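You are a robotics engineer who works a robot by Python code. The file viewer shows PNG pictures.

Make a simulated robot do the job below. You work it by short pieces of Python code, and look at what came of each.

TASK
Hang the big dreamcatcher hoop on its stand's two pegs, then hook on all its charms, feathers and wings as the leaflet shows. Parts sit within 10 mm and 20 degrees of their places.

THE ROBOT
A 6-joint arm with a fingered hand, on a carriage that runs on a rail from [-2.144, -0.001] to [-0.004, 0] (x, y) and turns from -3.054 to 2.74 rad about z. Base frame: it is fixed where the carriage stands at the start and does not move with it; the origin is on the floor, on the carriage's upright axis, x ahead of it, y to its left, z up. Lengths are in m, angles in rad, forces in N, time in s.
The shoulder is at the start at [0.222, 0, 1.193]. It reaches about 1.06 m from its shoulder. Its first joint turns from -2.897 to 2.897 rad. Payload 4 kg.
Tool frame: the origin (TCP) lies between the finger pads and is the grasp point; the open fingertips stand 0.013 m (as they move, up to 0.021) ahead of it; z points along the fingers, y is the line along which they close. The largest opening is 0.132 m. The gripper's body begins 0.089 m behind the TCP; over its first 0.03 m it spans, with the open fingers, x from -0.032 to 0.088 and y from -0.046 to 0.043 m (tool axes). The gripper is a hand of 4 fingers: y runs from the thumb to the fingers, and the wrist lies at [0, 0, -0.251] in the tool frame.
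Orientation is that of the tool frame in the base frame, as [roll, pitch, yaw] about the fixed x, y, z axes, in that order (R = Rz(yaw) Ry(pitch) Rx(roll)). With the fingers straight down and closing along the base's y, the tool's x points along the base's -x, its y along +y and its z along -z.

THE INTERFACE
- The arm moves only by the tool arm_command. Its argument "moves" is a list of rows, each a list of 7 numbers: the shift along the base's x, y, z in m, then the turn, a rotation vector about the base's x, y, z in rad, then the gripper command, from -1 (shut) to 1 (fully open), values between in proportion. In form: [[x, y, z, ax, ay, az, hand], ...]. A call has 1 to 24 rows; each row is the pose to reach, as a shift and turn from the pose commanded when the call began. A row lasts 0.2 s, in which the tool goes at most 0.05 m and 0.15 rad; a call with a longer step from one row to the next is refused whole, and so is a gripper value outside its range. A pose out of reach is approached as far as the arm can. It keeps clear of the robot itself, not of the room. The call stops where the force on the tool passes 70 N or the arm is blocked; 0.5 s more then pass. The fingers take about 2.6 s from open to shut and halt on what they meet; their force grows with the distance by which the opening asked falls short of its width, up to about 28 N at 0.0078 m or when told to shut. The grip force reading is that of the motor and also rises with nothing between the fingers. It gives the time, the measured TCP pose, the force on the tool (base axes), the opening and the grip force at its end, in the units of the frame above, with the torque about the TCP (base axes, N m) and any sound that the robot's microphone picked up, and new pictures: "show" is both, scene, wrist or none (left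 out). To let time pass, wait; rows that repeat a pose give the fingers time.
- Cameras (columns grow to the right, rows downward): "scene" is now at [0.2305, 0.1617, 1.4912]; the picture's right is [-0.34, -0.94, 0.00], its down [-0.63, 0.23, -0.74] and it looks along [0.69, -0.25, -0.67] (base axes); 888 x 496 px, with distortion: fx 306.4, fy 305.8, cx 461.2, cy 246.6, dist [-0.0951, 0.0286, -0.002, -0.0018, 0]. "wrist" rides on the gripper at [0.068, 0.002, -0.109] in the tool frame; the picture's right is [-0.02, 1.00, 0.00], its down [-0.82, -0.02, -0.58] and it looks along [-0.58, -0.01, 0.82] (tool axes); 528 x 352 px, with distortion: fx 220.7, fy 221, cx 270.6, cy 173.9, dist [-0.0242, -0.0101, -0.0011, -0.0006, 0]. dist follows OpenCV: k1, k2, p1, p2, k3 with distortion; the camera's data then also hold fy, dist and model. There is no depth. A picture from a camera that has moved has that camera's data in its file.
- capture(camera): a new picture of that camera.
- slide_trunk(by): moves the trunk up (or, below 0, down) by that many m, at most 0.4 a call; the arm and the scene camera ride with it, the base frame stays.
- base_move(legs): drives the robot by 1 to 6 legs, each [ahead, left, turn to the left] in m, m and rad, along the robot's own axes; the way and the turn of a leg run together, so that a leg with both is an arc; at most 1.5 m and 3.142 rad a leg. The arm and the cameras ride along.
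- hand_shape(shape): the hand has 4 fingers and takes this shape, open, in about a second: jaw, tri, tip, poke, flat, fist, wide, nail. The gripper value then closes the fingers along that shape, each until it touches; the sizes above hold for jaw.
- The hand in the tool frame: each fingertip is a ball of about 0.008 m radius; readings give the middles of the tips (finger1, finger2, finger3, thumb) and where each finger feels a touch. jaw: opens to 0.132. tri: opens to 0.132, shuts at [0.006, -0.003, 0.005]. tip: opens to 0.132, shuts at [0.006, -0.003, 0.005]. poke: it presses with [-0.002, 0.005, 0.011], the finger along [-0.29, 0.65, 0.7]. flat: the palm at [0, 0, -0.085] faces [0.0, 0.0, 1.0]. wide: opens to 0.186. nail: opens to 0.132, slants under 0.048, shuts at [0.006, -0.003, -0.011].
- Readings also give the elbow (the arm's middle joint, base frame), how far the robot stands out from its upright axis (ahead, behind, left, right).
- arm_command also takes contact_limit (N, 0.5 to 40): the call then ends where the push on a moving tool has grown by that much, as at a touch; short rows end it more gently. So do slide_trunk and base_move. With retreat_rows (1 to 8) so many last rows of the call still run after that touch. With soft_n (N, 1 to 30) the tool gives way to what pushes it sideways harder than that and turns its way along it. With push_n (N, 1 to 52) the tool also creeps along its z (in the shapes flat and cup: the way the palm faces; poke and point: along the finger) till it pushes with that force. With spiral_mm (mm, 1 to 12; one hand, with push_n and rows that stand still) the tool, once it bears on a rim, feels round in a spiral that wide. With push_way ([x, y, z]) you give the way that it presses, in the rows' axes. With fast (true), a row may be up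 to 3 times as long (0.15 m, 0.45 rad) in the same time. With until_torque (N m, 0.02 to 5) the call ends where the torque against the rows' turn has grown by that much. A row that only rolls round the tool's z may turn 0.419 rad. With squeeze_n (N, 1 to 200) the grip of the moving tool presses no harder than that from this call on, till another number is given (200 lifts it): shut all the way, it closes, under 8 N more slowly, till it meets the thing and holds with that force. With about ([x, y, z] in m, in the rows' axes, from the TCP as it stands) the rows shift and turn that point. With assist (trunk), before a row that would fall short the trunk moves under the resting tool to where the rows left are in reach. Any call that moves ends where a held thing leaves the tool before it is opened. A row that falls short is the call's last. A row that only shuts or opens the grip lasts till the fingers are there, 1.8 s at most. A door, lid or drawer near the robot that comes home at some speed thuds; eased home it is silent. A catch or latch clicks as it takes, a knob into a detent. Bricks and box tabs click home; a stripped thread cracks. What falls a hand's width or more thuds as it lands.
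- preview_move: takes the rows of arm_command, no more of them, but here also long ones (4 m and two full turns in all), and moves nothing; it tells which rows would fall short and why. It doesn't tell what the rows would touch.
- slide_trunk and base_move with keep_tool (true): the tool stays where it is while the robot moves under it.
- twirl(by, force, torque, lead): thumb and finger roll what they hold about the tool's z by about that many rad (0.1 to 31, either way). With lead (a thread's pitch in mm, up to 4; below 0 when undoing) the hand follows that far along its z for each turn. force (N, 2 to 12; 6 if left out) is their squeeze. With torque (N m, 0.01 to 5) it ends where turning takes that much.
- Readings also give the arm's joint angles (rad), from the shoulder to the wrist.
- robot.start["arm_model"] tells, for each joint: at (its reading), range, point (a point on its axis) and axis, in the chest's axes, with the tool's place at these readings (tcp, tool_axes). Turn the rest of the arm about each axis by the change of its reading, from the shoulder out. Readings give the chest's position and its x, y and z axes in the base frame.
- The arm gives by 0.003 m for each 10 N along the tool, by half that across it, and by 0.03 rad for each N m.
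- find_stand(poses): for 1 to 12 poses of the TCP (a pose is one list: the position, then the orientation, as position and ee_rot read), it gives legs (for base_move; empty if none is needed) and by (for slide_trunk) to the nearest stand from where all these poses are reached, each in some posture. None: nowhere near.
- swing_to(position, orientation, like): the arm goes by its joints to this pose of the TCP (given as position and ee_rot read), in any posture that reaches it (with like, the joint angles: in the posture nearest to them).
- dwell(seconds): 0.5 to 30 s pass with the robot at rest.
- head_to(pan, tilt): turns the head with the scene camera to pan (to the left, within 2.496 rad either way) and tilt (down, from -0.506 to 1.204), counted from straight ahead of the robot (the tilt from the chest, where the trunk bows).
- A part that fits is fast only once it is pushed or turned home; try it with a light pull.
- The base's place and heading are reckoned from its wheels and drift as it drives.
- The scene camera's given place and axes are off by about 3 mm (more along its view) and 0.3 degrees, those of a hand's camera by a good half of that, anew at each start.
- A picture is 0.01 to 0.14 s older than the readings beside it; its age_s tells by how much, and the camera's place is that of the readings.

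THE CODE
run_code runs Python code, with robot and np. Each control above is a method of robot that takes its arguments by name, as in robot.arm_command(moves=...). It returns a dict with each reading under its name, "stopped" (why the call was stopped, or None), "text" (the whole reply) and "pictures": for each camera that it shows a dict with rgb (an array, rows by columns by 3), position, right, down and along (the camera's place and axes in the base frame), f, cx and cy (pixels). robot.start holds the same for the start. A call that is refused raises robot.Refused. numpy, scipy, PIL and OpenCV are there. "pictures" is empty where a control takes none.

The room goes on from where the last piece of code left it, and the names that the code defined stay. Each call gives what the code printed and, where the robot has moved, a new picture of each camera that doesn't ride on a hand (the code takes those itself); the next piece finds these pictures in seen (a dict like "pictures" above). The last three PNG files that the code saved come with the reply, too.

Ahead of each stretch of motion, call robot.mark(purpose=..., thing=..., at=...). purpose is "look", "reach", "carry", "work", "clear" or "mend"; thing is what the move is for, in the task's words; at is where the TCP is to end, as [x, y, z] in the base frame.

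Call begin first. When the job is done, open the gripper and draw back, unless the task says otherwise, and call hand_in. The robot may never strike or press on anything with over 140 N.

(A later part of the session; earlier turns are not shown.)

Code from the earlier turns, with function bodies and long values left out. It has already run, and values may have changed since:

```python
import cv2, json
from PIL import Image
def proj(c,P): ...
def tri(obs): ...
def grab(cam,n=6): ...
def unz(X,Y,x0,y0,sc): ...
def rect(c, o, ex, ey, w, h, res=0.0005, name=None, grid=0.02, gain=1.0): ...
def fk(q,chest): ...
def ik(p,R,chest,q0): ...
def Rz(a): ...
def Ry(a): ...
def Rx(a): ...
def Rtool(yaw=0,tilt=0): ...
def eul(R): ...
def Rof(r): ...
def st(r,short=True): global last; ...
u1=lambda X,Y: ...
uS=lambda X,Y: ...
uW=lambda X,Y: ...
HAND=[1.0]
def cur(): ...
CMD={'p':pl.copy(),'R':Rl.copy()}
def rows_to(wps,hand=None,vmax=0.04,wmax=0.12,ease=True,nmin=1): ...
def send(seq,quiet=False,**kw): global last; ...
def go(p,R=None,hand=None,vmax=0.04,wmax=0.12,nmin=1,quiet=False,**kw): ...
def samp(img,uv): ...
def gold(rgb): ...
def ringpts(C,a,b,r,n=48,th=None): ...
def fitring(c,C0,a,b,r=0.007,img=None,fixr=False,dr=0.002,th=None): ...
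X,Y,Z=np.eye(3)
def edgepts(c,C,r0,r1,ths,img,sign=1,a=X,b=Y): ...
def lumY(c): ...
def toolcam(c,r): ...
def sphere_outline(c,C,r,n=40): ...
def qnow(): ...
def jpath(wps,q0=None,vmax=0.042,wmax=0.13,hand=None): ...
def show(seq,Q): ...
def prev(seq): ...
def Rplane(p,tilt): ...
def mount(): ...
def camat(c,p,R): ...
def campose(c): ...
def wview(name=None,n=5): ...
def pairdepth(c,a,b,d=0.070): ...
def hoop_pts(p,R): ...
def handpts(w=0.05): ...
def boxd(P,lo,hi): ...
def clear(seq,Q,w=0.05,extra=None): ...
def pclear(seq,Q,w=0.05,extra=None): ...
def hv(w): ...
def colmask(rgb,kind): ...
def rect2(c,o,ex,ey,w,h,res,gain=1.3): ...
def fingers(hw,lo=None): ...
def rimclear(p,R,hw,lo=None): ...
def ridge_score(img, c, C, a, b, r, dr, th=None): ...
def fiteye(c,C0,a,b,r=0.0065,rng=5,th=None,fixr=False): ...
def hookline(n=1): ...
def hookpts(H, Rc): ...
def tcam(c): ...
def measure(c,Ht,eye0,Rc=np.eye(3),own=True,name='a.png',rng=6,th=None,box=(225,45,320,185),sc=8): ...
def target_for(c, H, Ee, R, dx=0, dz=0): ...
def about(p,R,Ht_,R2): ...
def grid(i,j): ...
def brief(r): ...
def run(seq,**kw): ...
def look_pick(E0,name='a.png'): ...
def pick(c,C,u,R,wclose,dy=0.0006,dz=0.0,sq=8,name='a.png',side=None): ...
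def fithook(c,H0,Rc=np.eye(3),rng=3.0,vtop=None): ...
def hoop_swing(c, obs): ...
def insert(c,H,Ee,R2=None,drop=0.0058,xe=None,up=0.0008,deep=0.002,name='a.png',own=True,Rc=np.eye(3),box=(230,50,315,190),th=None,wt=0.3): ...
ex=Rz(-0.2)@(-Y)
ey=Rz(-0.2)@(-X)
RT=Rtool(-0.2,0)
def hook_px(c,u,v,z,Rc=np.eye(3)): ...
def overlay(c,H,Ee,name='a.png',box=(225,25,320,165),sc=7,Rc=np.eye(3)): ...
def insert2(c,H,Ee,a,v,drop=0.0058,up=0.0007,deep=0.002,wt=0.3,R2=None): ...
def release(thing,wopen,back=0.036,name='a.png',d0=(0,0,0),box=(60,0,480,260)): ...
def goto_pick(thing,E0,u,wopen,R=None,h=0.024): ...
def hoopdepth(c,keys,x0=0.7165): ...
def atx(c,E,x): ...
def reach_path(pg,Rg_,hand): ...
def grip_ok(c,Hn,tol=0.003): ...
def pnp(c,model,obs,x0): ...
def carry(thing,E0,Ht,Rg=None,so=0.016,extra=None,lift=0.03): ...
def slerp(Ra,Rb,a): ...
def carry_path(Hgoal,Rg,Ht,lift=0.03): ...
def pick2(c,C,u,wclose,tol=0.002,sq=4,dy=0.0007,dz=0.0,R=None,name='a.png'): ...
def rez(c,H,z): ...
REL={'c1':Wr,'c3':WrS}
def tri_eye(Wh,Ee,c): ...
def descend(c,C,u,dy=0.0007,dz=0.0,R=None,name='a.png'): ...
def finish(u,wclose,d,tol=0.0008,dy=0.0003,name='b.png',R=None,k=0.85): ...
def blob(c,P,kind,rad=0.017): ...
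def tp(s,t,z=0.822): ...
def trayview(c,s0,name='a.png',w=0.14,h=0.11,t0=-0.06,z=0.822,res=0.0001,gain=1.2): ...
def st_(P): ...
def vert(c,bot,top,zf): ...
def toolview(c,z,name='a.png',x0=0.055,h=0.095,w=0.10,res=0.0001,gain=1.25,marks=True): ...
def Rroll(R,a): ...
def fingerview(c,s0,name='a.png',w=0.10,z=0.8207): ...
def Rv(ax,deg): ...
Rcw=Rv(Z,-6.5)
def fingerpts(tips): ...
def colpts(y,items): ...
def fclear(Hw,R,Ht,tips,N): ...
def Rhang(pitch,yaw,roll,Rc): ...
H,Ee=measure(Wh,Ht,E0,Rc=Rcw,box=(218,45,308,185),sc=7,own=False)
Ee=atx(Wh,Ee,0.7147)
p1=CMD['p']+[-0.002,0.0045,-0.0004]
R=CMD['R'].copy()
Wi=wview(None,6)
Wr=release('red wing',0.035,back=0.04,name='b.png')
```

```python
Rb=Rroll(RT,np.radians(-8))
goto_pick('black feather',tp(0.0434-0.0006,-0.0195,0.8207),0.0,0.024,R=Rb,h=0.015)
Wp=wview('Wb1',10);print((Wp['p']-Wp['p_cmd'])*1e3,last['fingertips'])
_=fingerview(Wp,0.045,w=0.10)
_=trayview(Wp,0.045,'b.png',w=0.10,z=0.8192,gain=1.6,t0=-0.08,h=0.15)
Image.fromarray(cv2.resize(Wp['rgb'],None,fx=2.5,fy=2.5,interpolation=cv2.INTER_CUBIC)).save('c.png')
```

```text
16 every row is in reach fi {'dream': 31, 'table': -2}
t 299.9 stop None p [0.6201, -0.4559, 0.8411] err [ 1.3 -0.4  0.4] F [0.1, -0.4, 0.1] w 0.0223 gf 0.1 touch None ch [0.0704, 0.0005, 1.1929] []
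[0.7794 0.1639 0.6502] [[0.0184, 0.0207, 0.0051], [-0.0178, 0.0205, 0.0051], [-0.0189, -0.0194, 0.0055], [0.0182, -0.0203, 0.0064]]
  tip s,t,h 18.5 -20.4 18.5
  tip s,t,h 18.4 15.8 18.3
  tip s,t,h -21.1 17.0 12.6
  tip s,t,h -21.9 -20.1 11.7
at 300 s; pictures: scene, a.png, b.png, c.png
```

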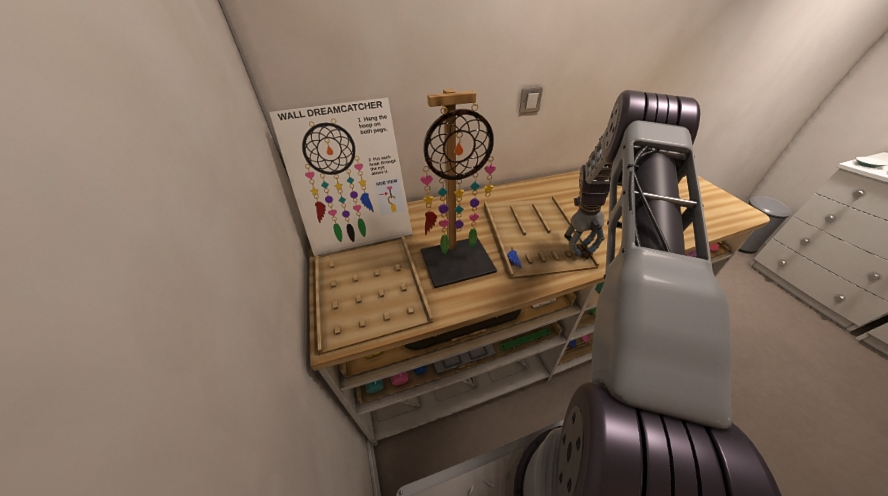

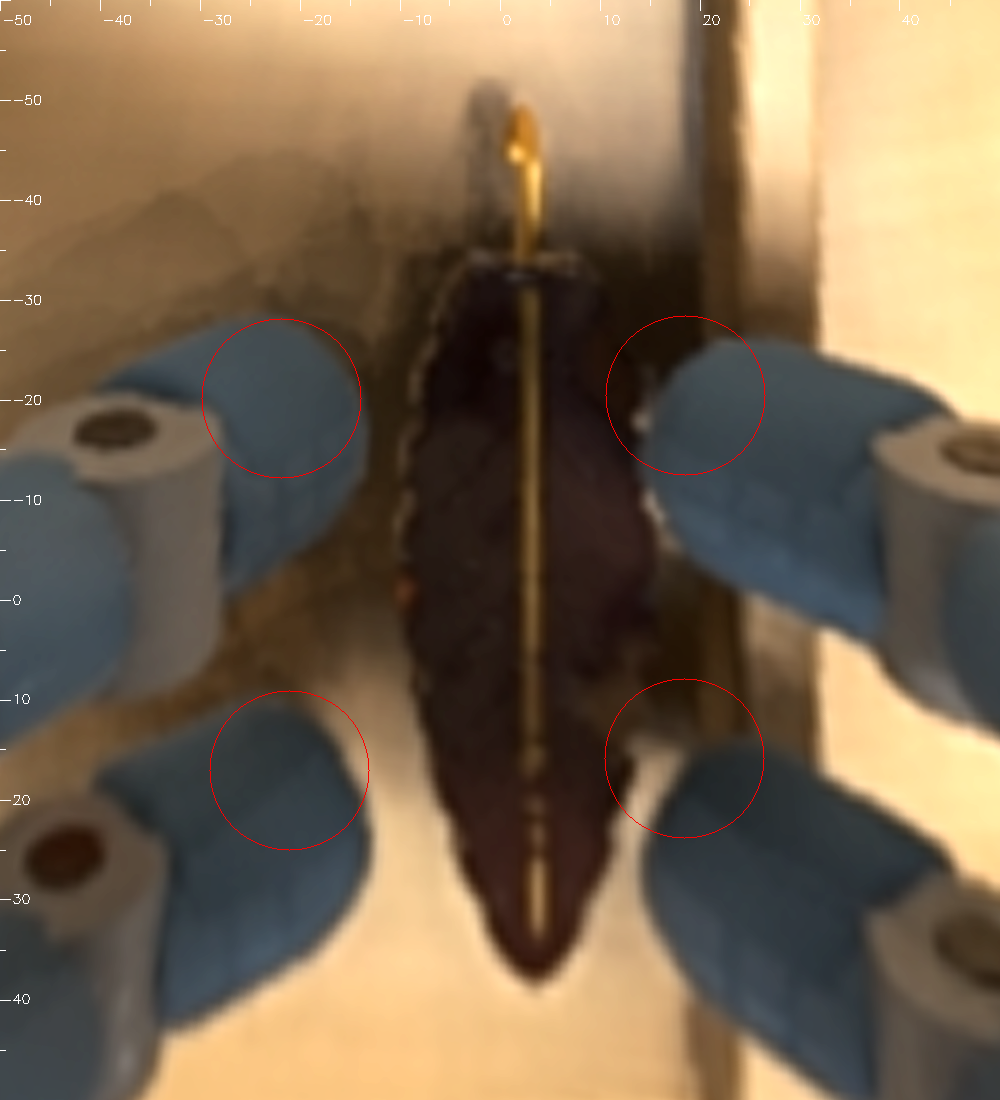

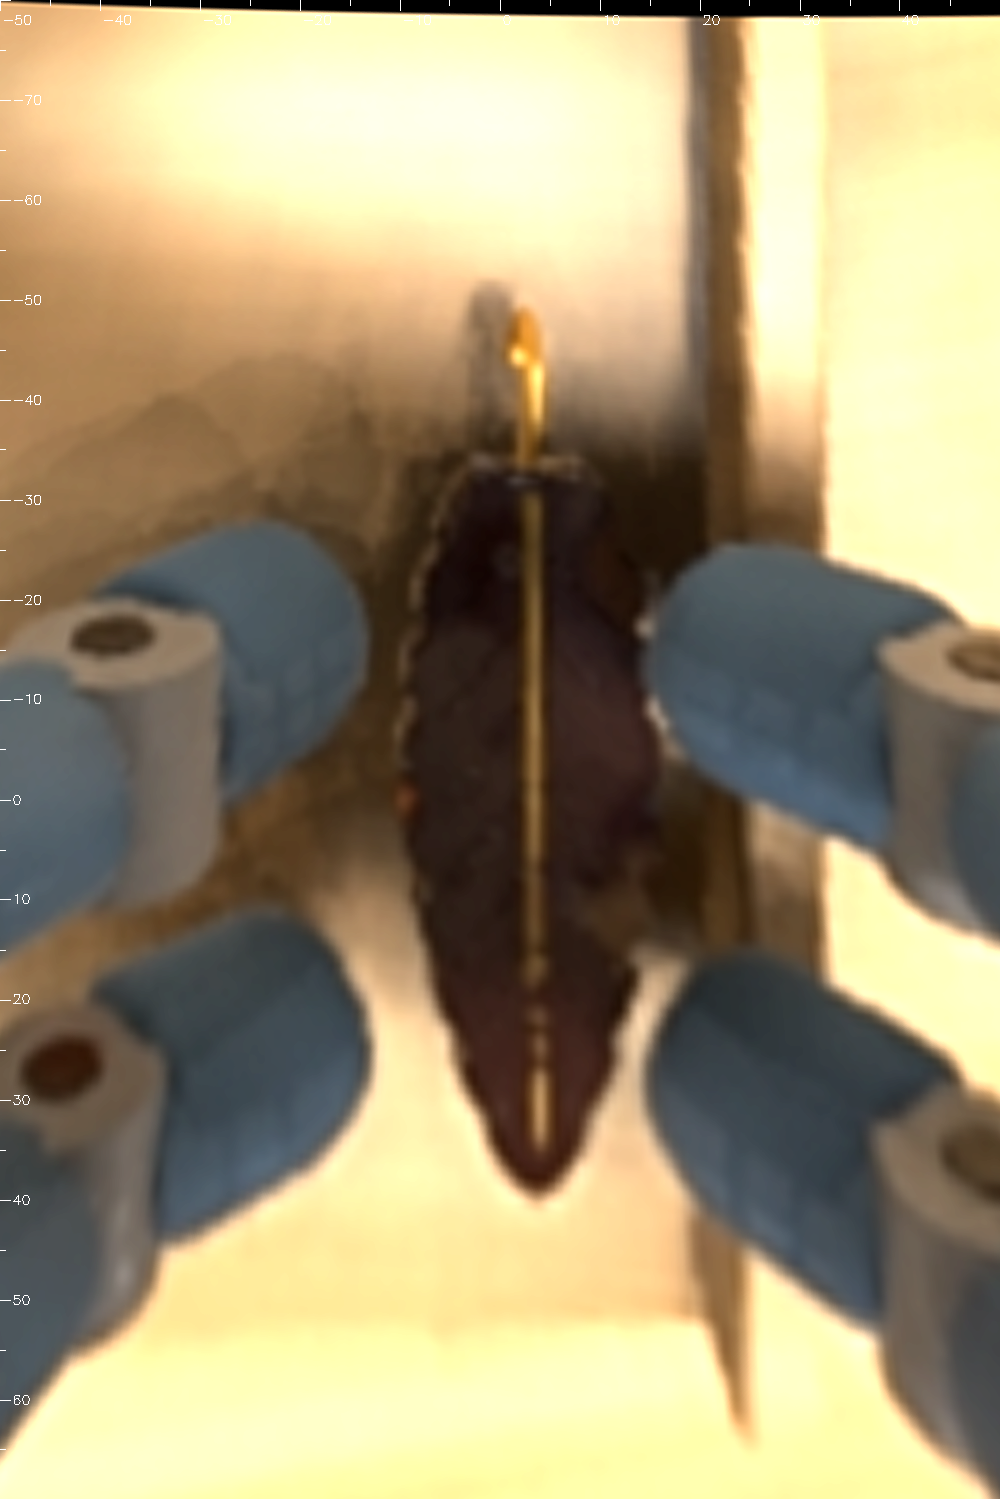

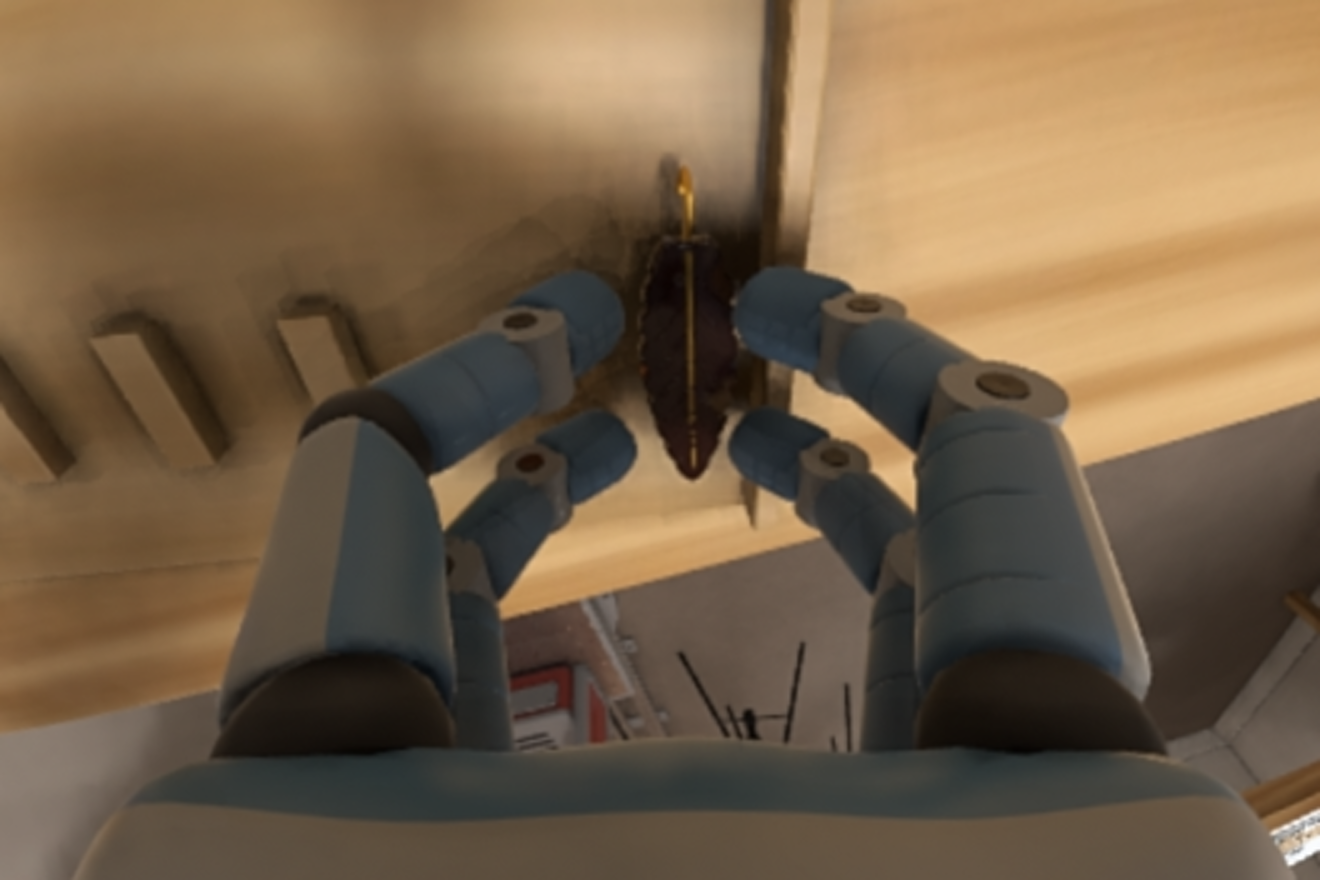

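```python
h0=HAND[0]
p1=Wp['p']+0.0006*ex+0.0002*ey+[0,0,-0.0121]-0.25*(Wp['p']-Wp['p_cmd']);p0=CMD['p'].copy()
run([(p0+(p1-p0)*[0.8,0.8,0.45],Rb,h0),(p1+[0,0,0.002],Rb,h0),(p1+[0,0,0.0005],Rb,h0),(p1,Rb,h0)])
Wq=wview(None,8);print((Wq['p_cam']-Wq['p_cmd'])*1e3,(Wq['p_read']-Wq['p_cmd'])*1e3);_=fingerview(Wq,0.045,w=0.10)
```

```text
t 300.9 stop None p [0.6212, -0.4558, 0.831] err [2.1 0.1 2. ] F [0.3, 0.7, 3.2] w 0.0225 gf 0.1 touch [[0.0177, 0.0231, 0.0112], [-0.018, 0.0228, 0.0109], None, None] ch [0.0704, 0.0005, 1.1929] []
[1.1187 1.5968 0.8374] [2.1194 0.1286 1.961 ]
  tip s,t,h 18.1 -21.4 7.7
  tip s,t,h 17.1 15.2 7.8
  tip s,t,h -21.5 15.9 1.6
  tip s,t,h -22.4 -21.2 0.8
at 301 s; pictures: scene, a.png
```

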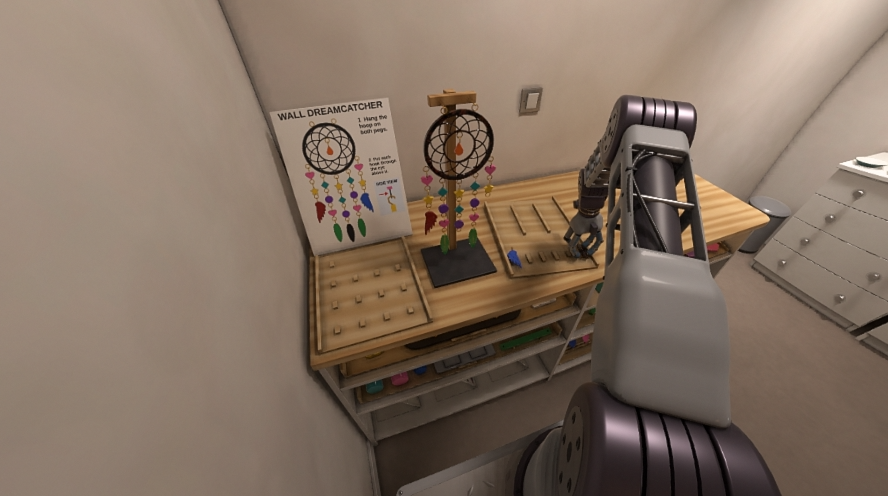

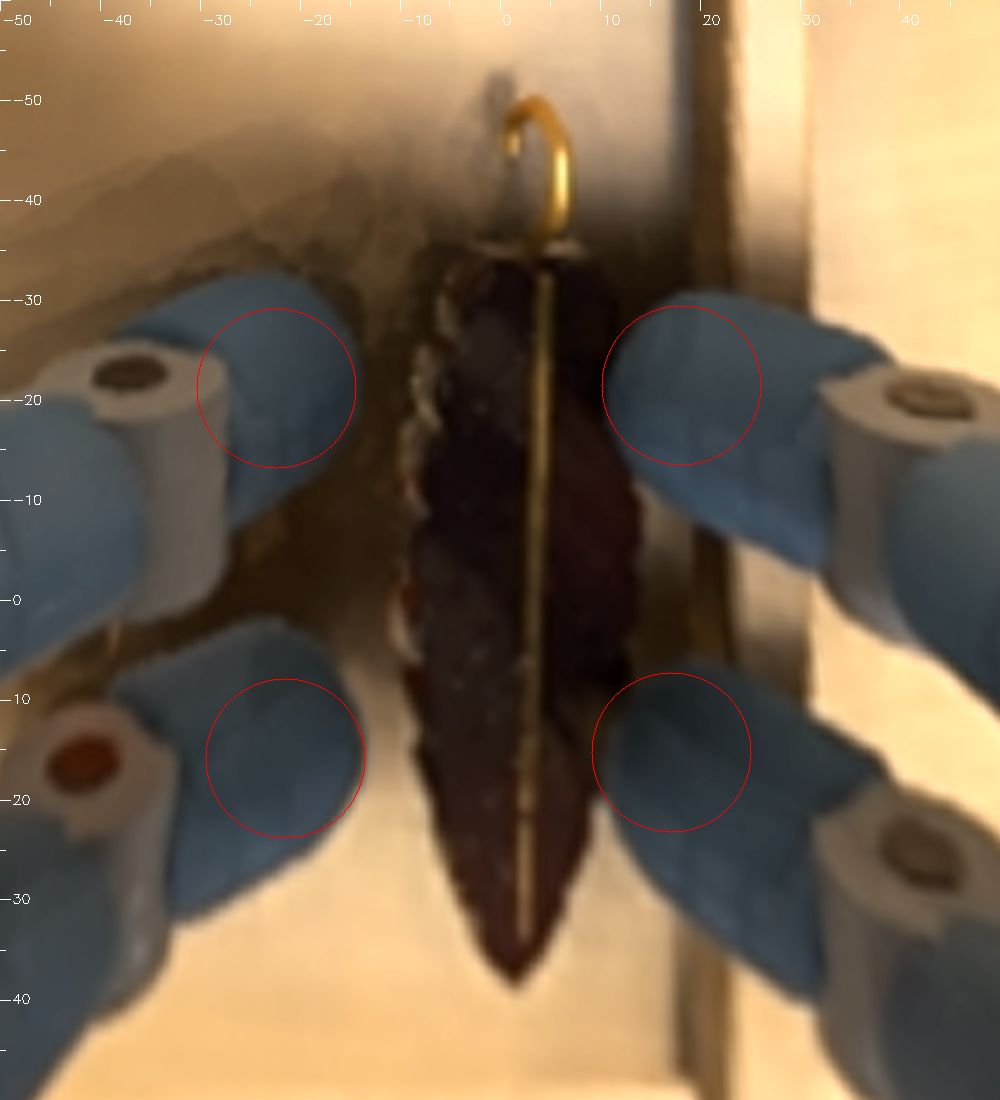

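```python
print(last['fingertips'])
p0=CMD['p'].copy();p1=p0-0.0035*ex+[0,0,0.0026]
run([(p0-0.0012*ex+[0,0,0.0018],Rb,h0),(p0-0.0025*ex+[0,0,0.0026],Rb,h0),(p1,Rb,h0)])
Wq=wview(None,8);print((Wq['p_cam']-Wq['p_cmd'])*1e3,(Wq['p_read']-Wq['p_cmd'])*1e3);_=fingerview(Wq,0.045,w=0.10,z=0.8225)
```

```text
[[0.0184, 0.0207, 0.0051], [-0.0182, 0.0197, 0.0047], [-0.0189, -0.0194, 0.0055], [0.0182, -0.0203, 0.0064]]
t 301.7 stop None p [0.6185, -0.4532, 0.8323] err [-1.3 -0.7  0.7] F [-0.7, -0.8, 0.6] w 0.0225 gf 0.1 touch None ch [0.0705, 0.0004, 1.1929] []
[ 0.1906 -0.8449  1.1836] [-1.2759 -0.7016  0.661 ]
  tip s,t,h 16.6 -19.6 8.0
  tip s,t,h 16.5 16.9 7.8
  tip s,t,h -23.0 17.7 2.0
  tip s,t,h -23.9 -19.4 1.2
at 302 s; pictures: scene, a.png
```

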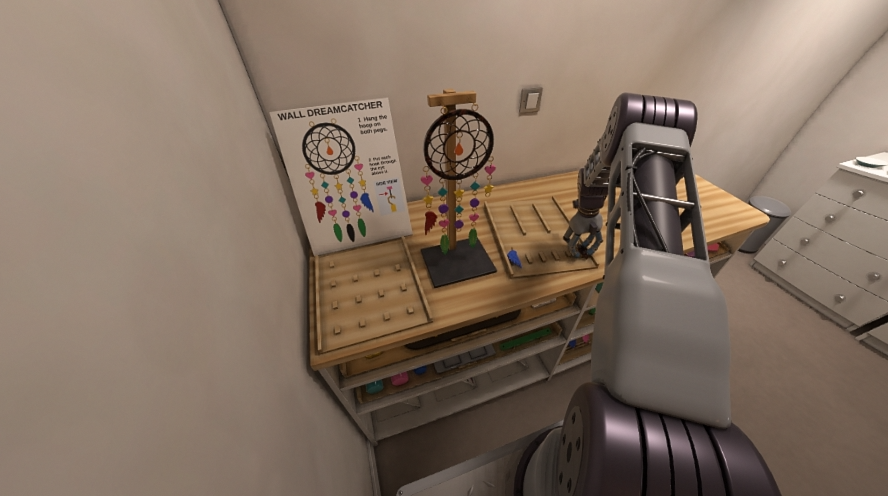

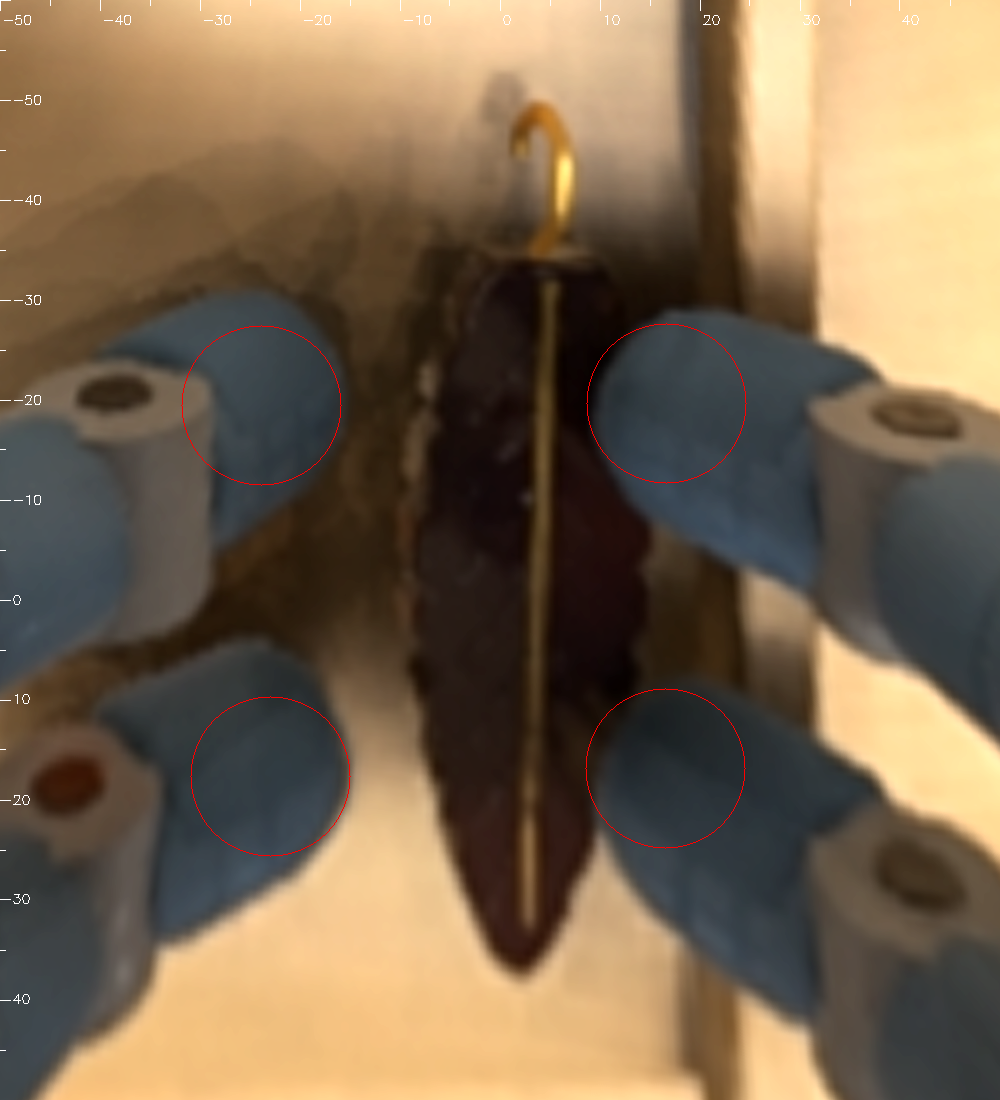

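```python
robot.mark(purpose='mend',thing='black feather',at=(CMD['p']+0.005*ex).tolist())
ZT=0.8245   # top face of the flat parts, as the fingers meet it
p0=CMD['p'].copy();p1=p0+0.0049*ex+[0,0,-0.0002]
run([(p0+0.001*ex+[0,0,0.003],Rb,h0),(p0+0.0042*ex+[0,0,0.0032],Rb,h0),(p1+[0,0,0.0015],Rb,h0),(p1,Rb,h0)])
def fingerview(c,s0,name='a.png',w=0.10,z=0.8207,t0=-0.06,h=0.11,dz=0.0038):
    im=trayview(c,s0,None,w=w,z=z,gain=1.35,t0=t0,h=h)
    for f in c['read']['fingertips']:
        P=c['p']+c['R']@(np.array(f)+[0,0.0006,-0.0]);P2=P+c['R'][:,2]*dz;q=st_(P2);print('  tip s,t,h',round(q[0]-s0*1e3,1),q[1],round(q[2]-z*1e3,1))
        cv2.circle(im,(int((q[0]*1e-3-s0+w/2)/0.0001),int((q[1]*1e-3-t0)/0.0001)),80,(255,0,0),1)
    if name: Image.fromarray(im).save(name)
    return im
Wq=wview(None,8);print((Wq['p_cam']-Wq['p_cmd'])*1e3,(Wq['p_read']-Wq['p_cmd'])*1e3);_=fingerview(Wq,0.045,w=0.10)
```

```text
t 302.9 stop None p [0.6191, -0.4575, 0.8318] err [ 0.3 -0.2  0.4] F [-0.1, 0.7, 1.2] w 0.0225 gf 0.1 touch [[0.0177, 0.0228, 0.0134], [-0.0178, 0.0214, 0.012], None, None] ch [0.0705, 0.0005, 1.1929] []
[-0.4999 -0.123   0.5277] [ 0.2976 -0.1993  0.361 ]
  tip s,t,h 21.3 -20.0 5.3
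  tip s,t,h 21.2 16.5 5.1
  tip s,t,h -18.3 17.4 -0.7
  tip s,t,h -19.1 -19.7 -1.5
at 303 s; pictures: scene, a.png
```

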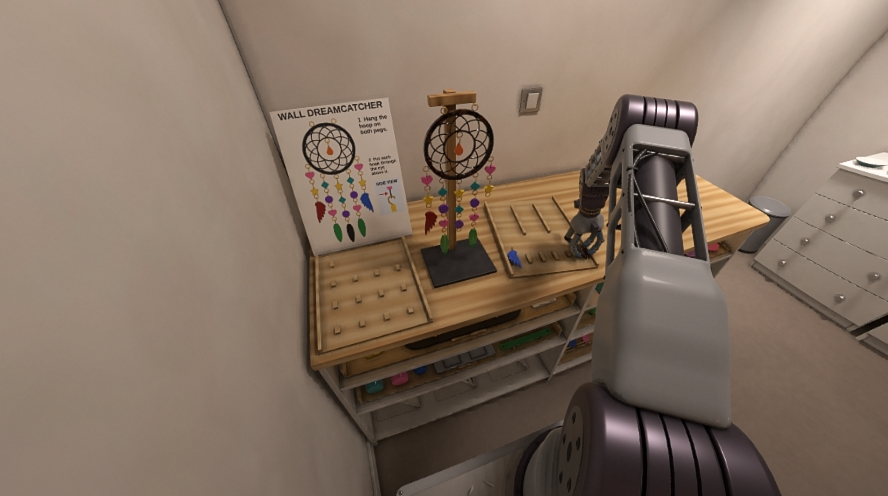

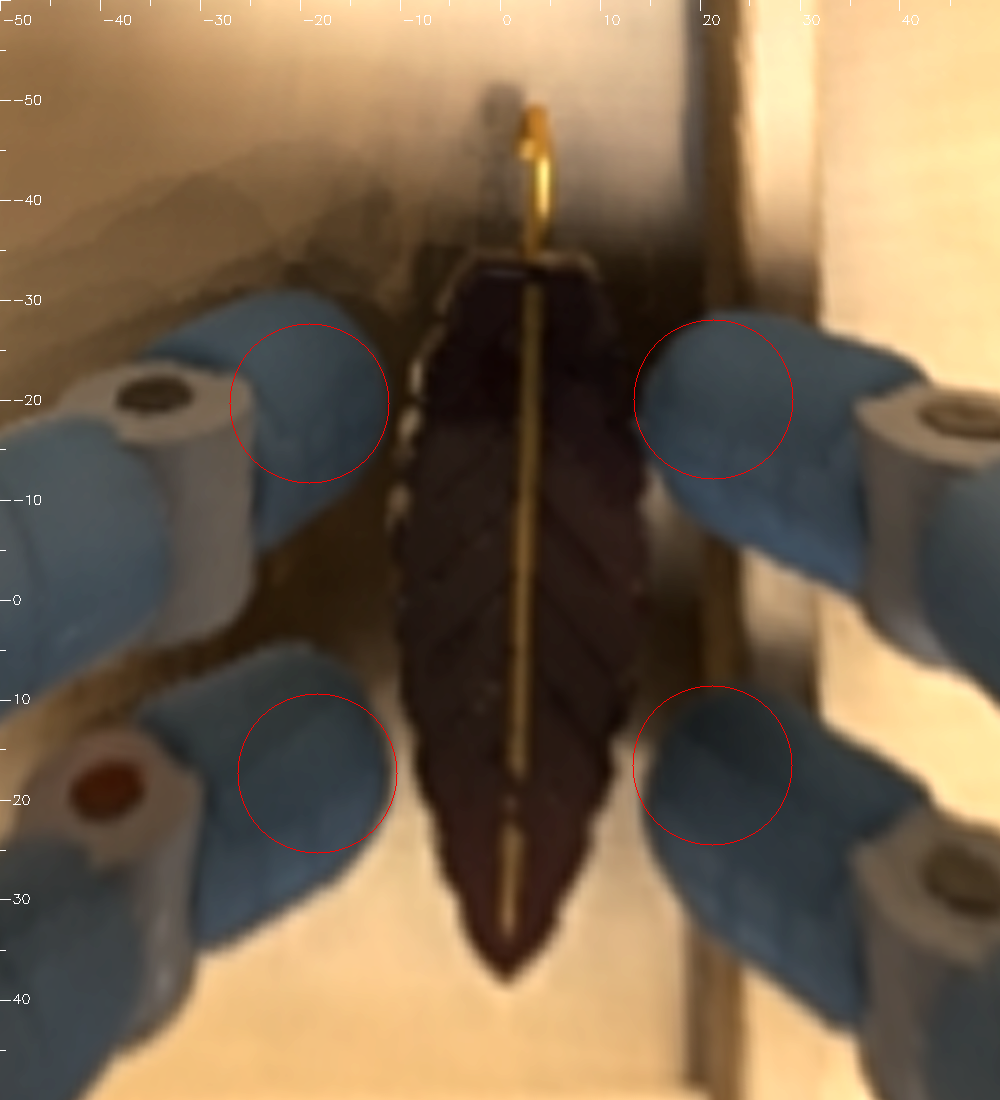

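```python
p0=CMD['p'].copy();p1=p0-0.0085*ex
robot.mark(purpose='work',thing='black feather',at=p1.tolist())
run([(p0+(p1-p0)*a,Rb,h0) for a in(0.22,0.5,0.78,1.0)])
Wq=wview(None,8);print((Wq['p_cam']-Wq['p_cmd'])*1e3,(Wq['p_read']-Wq['p_cmd'])*1e3);_=fingerview(Wq,0.045,w=0.10)
```

```text
t 303.9 stop None p [0.621, -0.4485, 0.8324] err [0.5 0.5 1. ] F [-0.7, -0.6, -0.2] w 0.0226 gf 0.1 touch None ch [0.0705, 0.0005, 1.1928] []
[0.8927 0.9276 0.1075] [0.5089 0.4701 0.961 ]
  tip s,t,h 11.8 -20.6 5.4
  tip s,t,h 11.7 15.9 5.2
  tip s,t,h -27.8 16.8 -0.6
  tip s,t,h -28.6 -20.3 -1.4
at 304 s; pictures: scene, a.png
```

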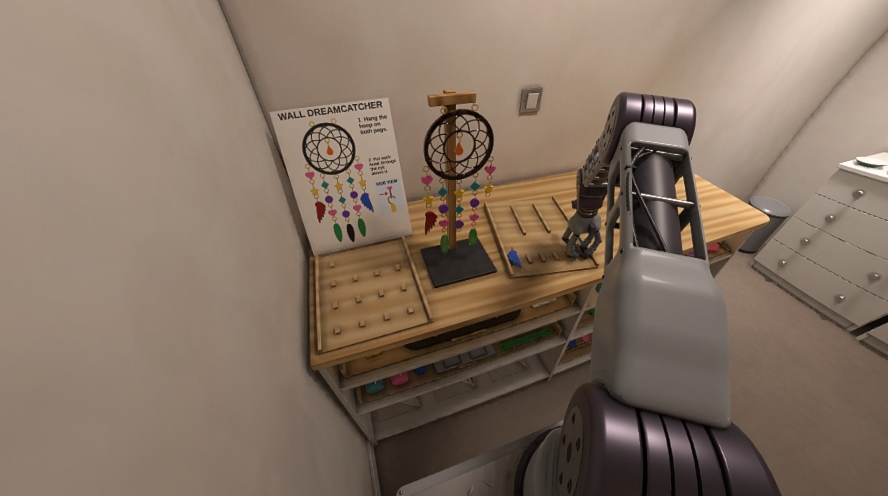

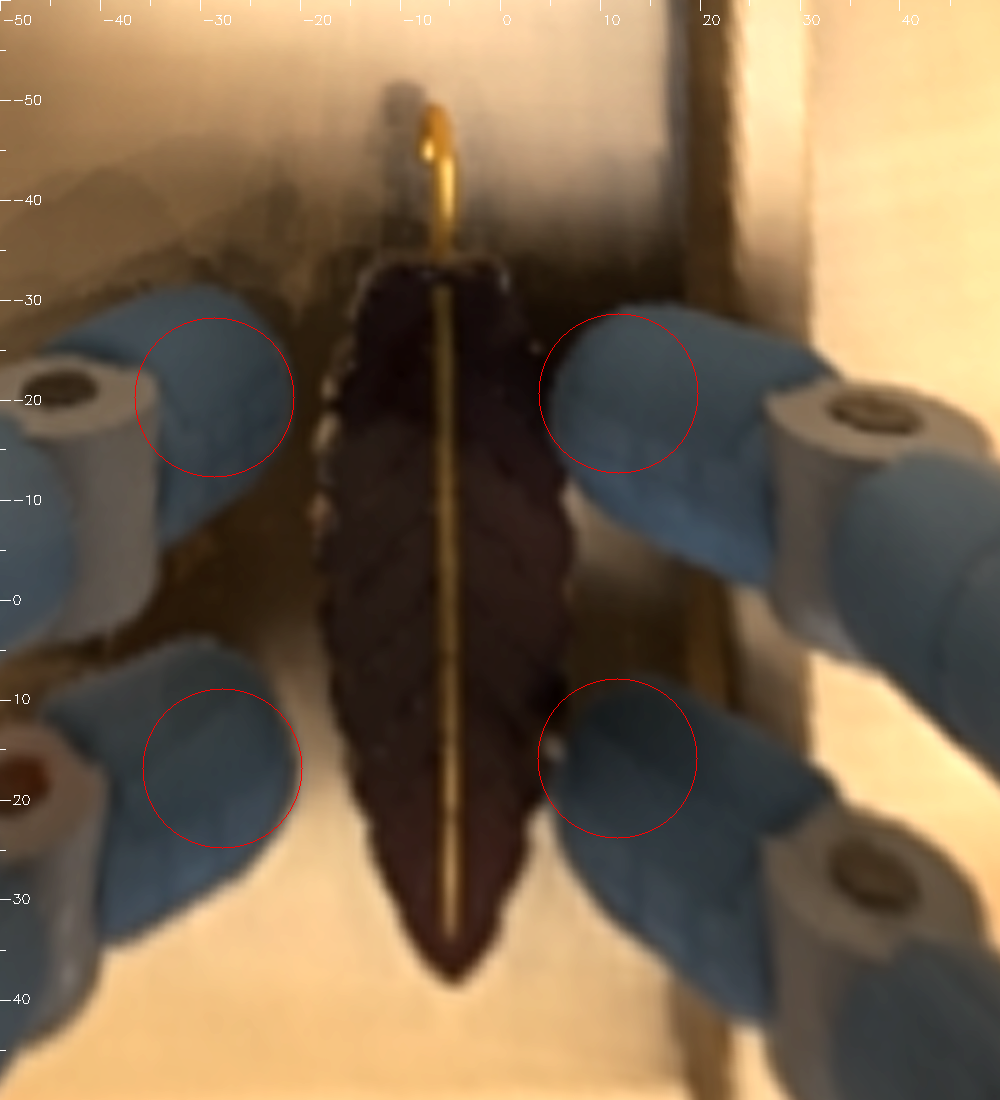

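```python
p0=CMD['p'].copy();p1=p0+0.0026*ex+0.0004*ey+[0,0,-0.0039]
robot.mark(purpose='reach',thing='black feather',at=p1.tolist())
run([(p0+(p1-p0)*[0.7,0.7,0.2],Rb,h0),(p0+(p1-p0)*[1,1,0.65],Rb,h0),(p1,Rb,h0),(p1,Rb,h0)])
Wq=wview(None,6);print((Wq['p_cam']-Wq['p_cmd'])*1e3,(Wq['p_read']-Wq['p_cmd'])*1e3);a=fingerview(Wq,0.045,None,w=0.08)
T_=tcam(Wq);Image.fromarray(a).save('a.png')
```

```text
t 304.9 stop None p [0.6198, -0.4523, 0.8281] err [ 0.2 -0.9  0.6] F [-0.2, -0.7, -0.1] w 0.0226 gf 0.0 touch None ch [0.0706, 0.0005, 1.1928] []
[-0.0708  0.5808  0.367 ] [ 0.2174 -0.8612  0.561 ]
  tip s,t,h 15.4 -19.7 1.4
  tip s,t,h 15.2 16.8 1.2
  tip s,t,h -24.3 17.6 -4.5
  tip s,t,h -25.1 -19.5 -5.4
at 305 s; pictures: scene, a.png
```

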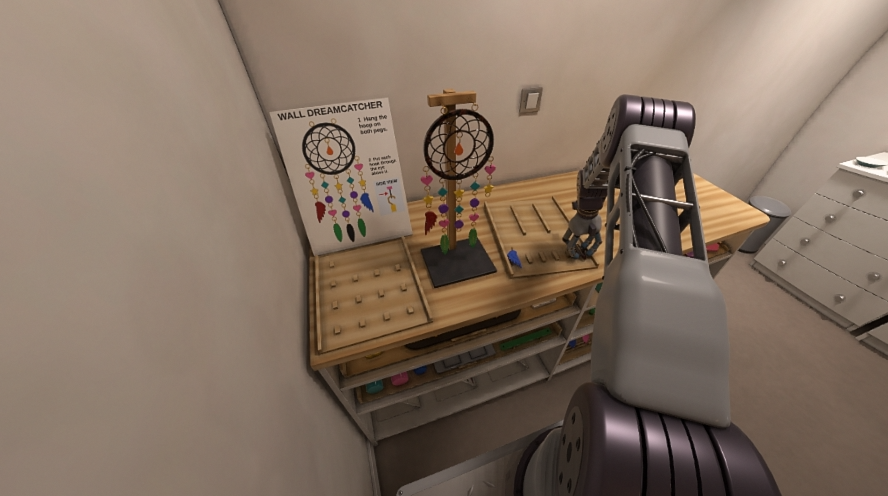

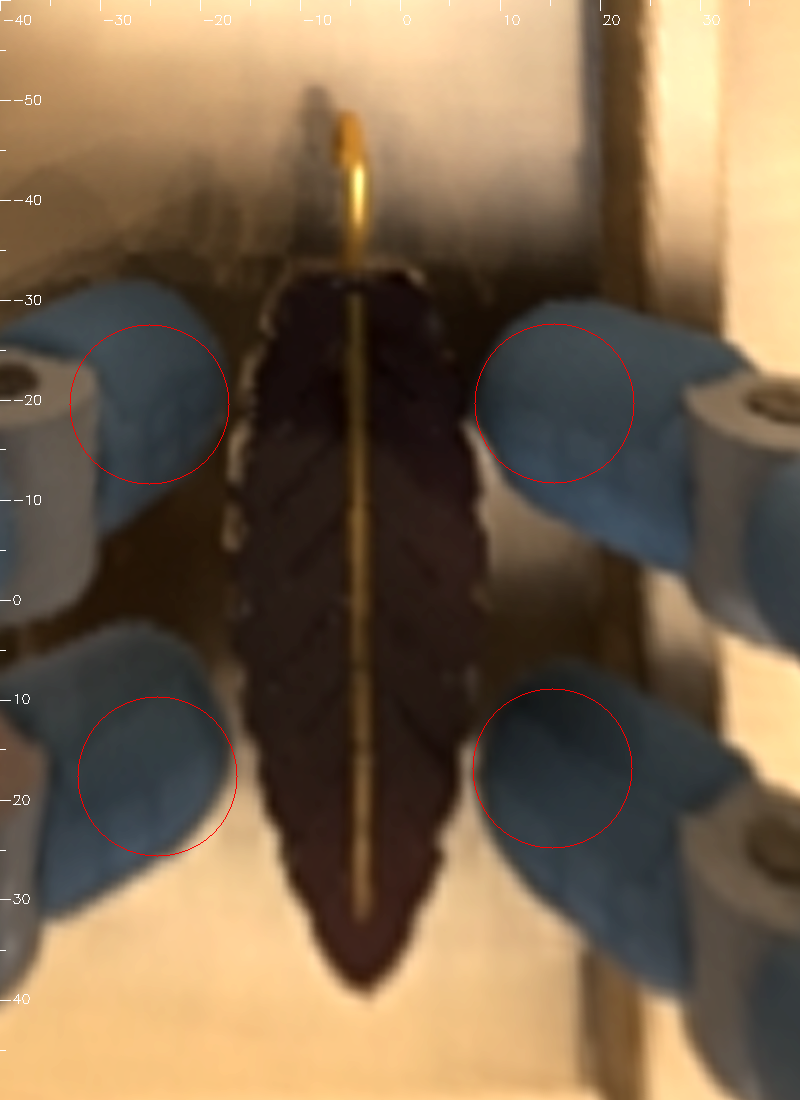

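```python
r=run([(CMD['p'].copy(),Rb,hv(0.016))]*3,squeeze_n=5);print(r['fingertips'])
Wg=wview(None,8);_=fingerview(Wg,0.045,w=0.08)
H,_=measure(Wg,np.array([0.0435,0.0008,0.0066]),None,own=False,name='b.png',box=(225,40,320,200),sc=5)
```

```text
t 305.8 stop None p [0.6197, -0.4522, 0.8282] err [ 0.1 -0.8  0.7] F [-0.5, 0.1, -0.3] w 0.0204 gf 4.8 touch [[0.0186, 0.0116, 0.004], [-0.0179, 0.0122, 0.0039], [-0.0171, -0.0108, 0.006], [0.0181, -0.0119, 0.005]] ch [0.0705, 0.0005, 1.1928] []
[[0.0171, 0.0179, 0.0058], [-0.0178, 0.0166, 0.0049], [-0.0179, -0.0165, 0.0053], [0.0195, -0.0166, 0.0045]]
  tip s,t,h 12.6 -18.3 0.5
  tip s,t,h 11.2 16.6 1.0
  tip s,t,h -21.5 16.7 -3.8
  tip s,t,h -21.8 -20.7 -2.9
  top px [270.5  72.1]
hook [0.0443 0.0012 0.0066] dH mm [0.8 0.4 0. ] scores 0.82 0.27
at 306 s; pictures: scene, a.png, b.png
```

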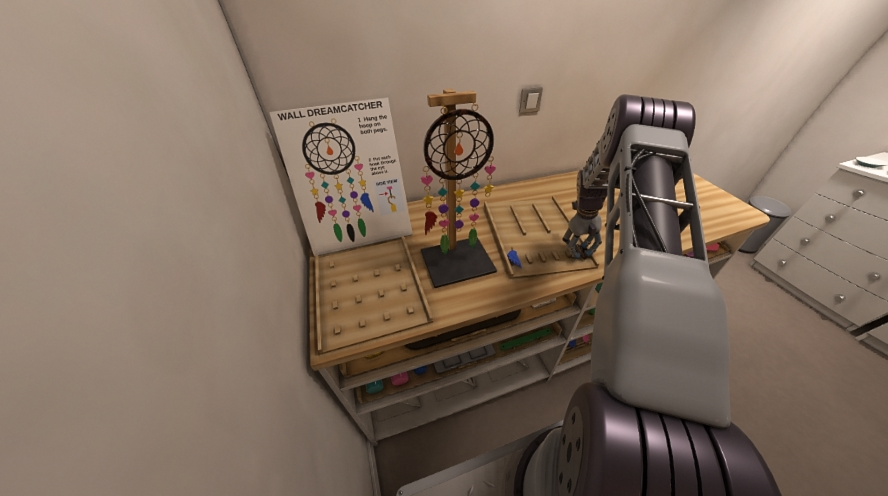

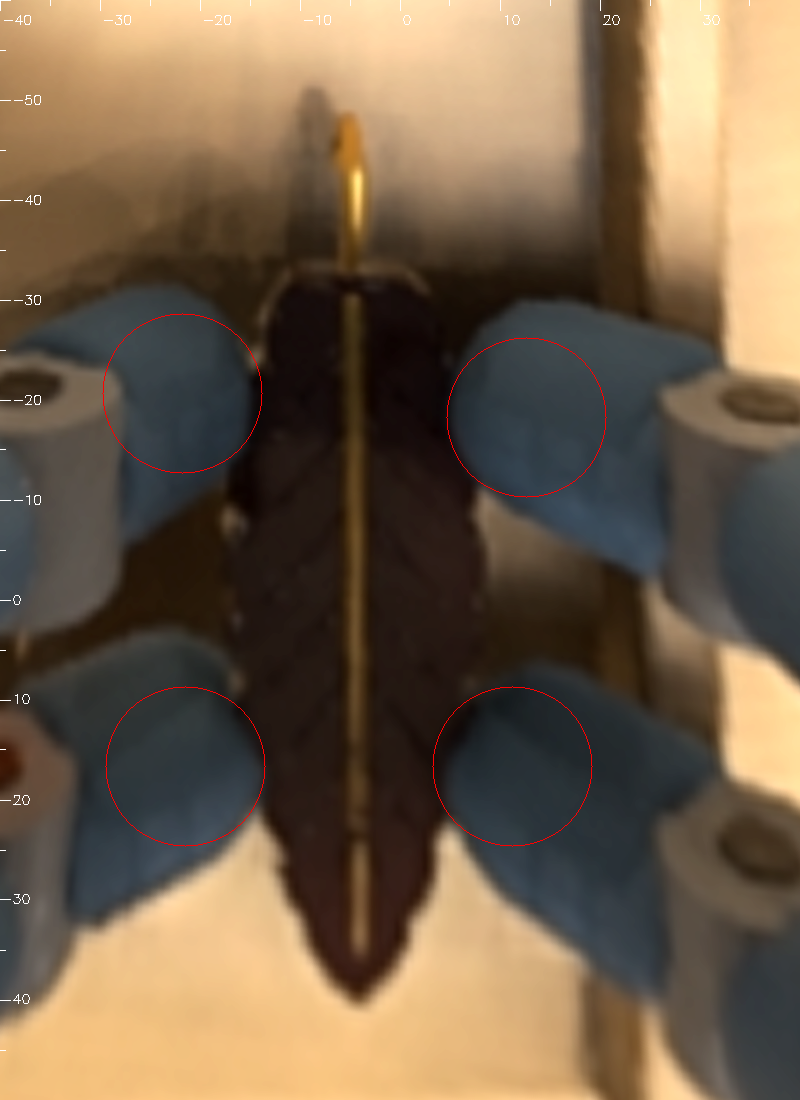

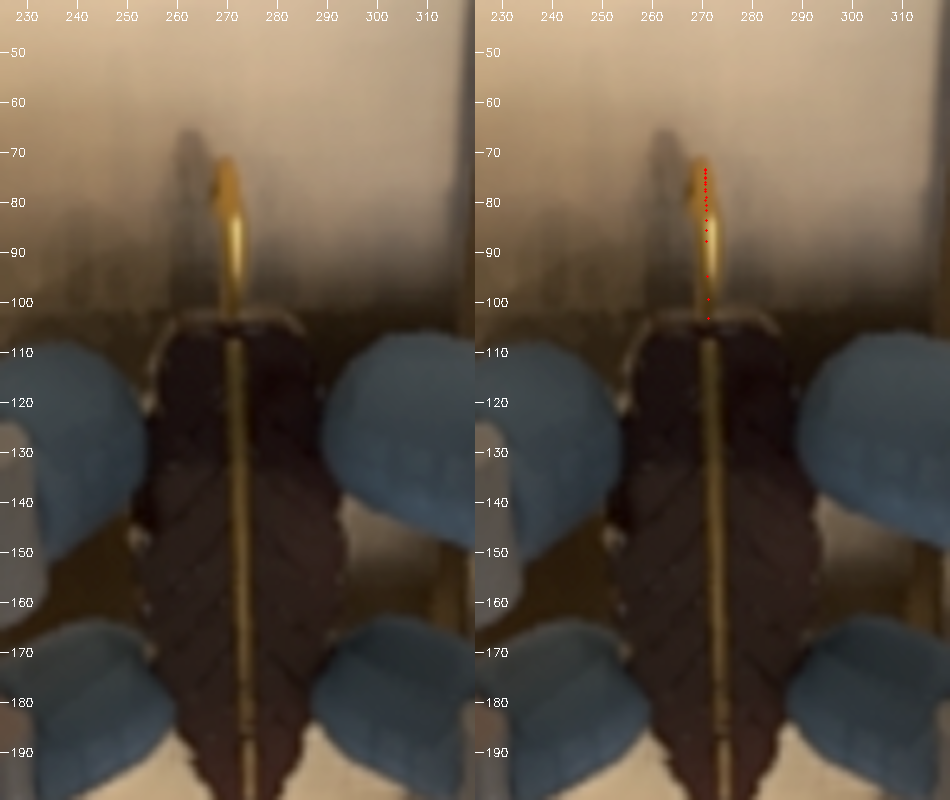

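```python
Rcb=Rv(X,8)
H=hook_px(Wg,269.8,71.2,0.0098,Rcb);print(H);Ht=H.copy()
def fingerpts(tips):
    P=[]
    for f in tips:
        d=np.array([0,np.sign(f[1])*np.sin(np.radians(42)),-np.cos(np.radians(42))])
        P+=[np.array(f)+[0,0.0006,0.0038]+d*s for s in np.arange(0.0,0.045,0.003)]
    return np.array(P)
def fclear(Hw,R,Ht,tips,N):
    P=(fingerpts(tips)-Ht)@R.T+Hw;D=np.linalg.norm(P[:,None]-N[None],axis=2).min(1).reshape(4,-1).min(1)-0.0083;return (D*1e3).round(1)
E0=np.array([0.7165,-0.068,0.9413]);obs=[]
for k in ['c2c','c4c','c3c']:
    Eo,ro,so_=fiteye(REL[k],E0,Y,Z,rng=4);print(k,Eo,round(ro,4),round(so_,2))
    if so_>0.35 and k!='c3c': obs.append((REL[k],*proj(REL[k],Eo)[0]))
P3,res=tri(obs);print(P3,res)
fine=lambda P:np.vstack([P[i]+(P[i+1]-P[i])*a for i in range(len(P)-1) if np.linalg.norm(P[i+1]-P[i])<0.015 for a in(0,0.33,0.66)])
NB=np.vstack([fine(colpts(-0.0237,[('feather',0.9335)])),fine(colpts(-0.1124,[('feather',0.9335)]))])
tips=np.array(last['fingertips']);topen=tips.copy();topen[:,1]=np.sign(tips[:,1])*0.0207
for pyr in[(0,0,0),(0,4,0),(10,0,0),(10,3,0),(7,3,0),(5,3,0)]:
    R=Rhang(*pyr,Rcb);print(pyr,'thread',fclear(E0+[0.002,0,0],R,Ht,tips,NB),'release',fclear(E0+[0.0005,0,-0.006],R,Ht,topen,NB),R[:,2].round(2))
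```

```text
[0.0438 0.0008 0.0098]
c2c [ 0.7165 -0.0679  0.9407] 0.0065 0.47
c4c [ 0.7165 -0.0692  0.9413] 0.0065 0.42
c3c [ 0.7165 -0.0691  0.9421] 0.0063 0.18
[ 0.7187 -0.0685  0.9405] [array([ 0.01, -0.49]), array([0.09, 0.47])]
(0, 0, 0) thread [ 4.   7.4 -0.2 -1.1] release [ 2.2  6.7 -0.9 -3.5] [ 0.99 -0.14 -0.  ]
(0, 4, 0) thread [2.5 5.7 1.8 0.9] release [ 0.8  5.1  1.  -1.8] [ 1.   -0.07 -0.  ]
(10, 0, 0) thread [ 6.7 12.9  7.4  2.1] release [ 4.8 12.1  6.7 -0.4] [ 0.98 -0.14 -0.17]
(10, 3, 0) thread [ 5.6 11.6  8.9  3.5] release [ 3.7 10.9  8.2  1. ] [ 0.98 -0.09 -0.17]
(7, 3, 0) thread [ 4.8 10.   6.6  2.6] release [3.  9.3 5.8 0. ] [ 0.99 -0.09 -0.12]
(5, 3, 0) thread [4.2 8.9 5.  2. ] release [ 2.4  8.3  4.3 -0.7] [ 0.99 -0.09 -0.09]
at 306 s; pictures: none, as the robot has not moved
```

```python
E0=np.array([0.7178,-0.0685,0.9407]);Rg=Rhang(10,3,0,Rcb)
FEA=np.array([[-0.04,0,0.0098,0.005],[0.0,0,0.0098,0.004]])
Wh=carry('black feather',E0,Ht,Rg=Rg,so=0.018,extra=FEA)
print(last['joint angles'],last['touch'])
Ee,r2,s2=fiteye(Wh,E0,Y,Z,rng=5);print(Ee,r2,s2,(Ee-(Wh['p']+Wh['R']@Ht))*1e3)
for k in ['c2c','c4c']: P=tri_eye(Wh,Ee,REL[k])
overlay(Wh,Ht,Ee,box=(228,35,318,175),Rc=Rcb)
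```

```text
19 every row is in reach fi dream [184, 181, 169, 157, 149, 142, 127, 113, 99, 82, 62, 40, 26, 24, 29, 14, 3]
t 309.9 stop None p [0.6823, -0.0651, 0.9027] err [-0.7  0.5  0.4] F [-0.5, 0.7, -0.4] w 0.0203 gf 4.8 touch [[0.0176, 0.0117, 0.0043], [-0.0181, 0.0108, 0.0046], [-0.017, -0.0104, 0.005], [0.0178, -0.0121, 0.0059]] ch [0.0705, 0.0005, 1.1928] []
[[0.0183, 0.0173, 0.0044], [-0.0178, 0.0166, 0.0049], [-0.0179, -0.0165, 0.0053], [0.0195, -0.0166, 0.0045]]
pose-cmd [ 0.3 -0.3  0.5] [-0.7  0.5  0.4]
[0.119, 1.171, 0.0, 2.176, -0.03, -1.611, 1.536] [[0.0176, 0.0117, 0.0043], [-0.0181, 0.0108, 0.0046], [-0.017, -0.0104, 0.005], [0.0178, -0.0121, 0.0059]]
[ 0.7178 -0.0682  0.9403] 0.006463310320404458 0.2187422811985016 [18.1011 -1.6426 -4.0428]
tri [ 0.7174 -0.0682  0.9404] [array([-0.03, -0.04]), array([0.02, 0.03])] 0.47
tri [ 0.7185 -0.0684  0.9404] [array([ 0.19, -0.75]), array([-0.12,  0.63])] 0.42
at 310 s; pictures: scene, a.png
```

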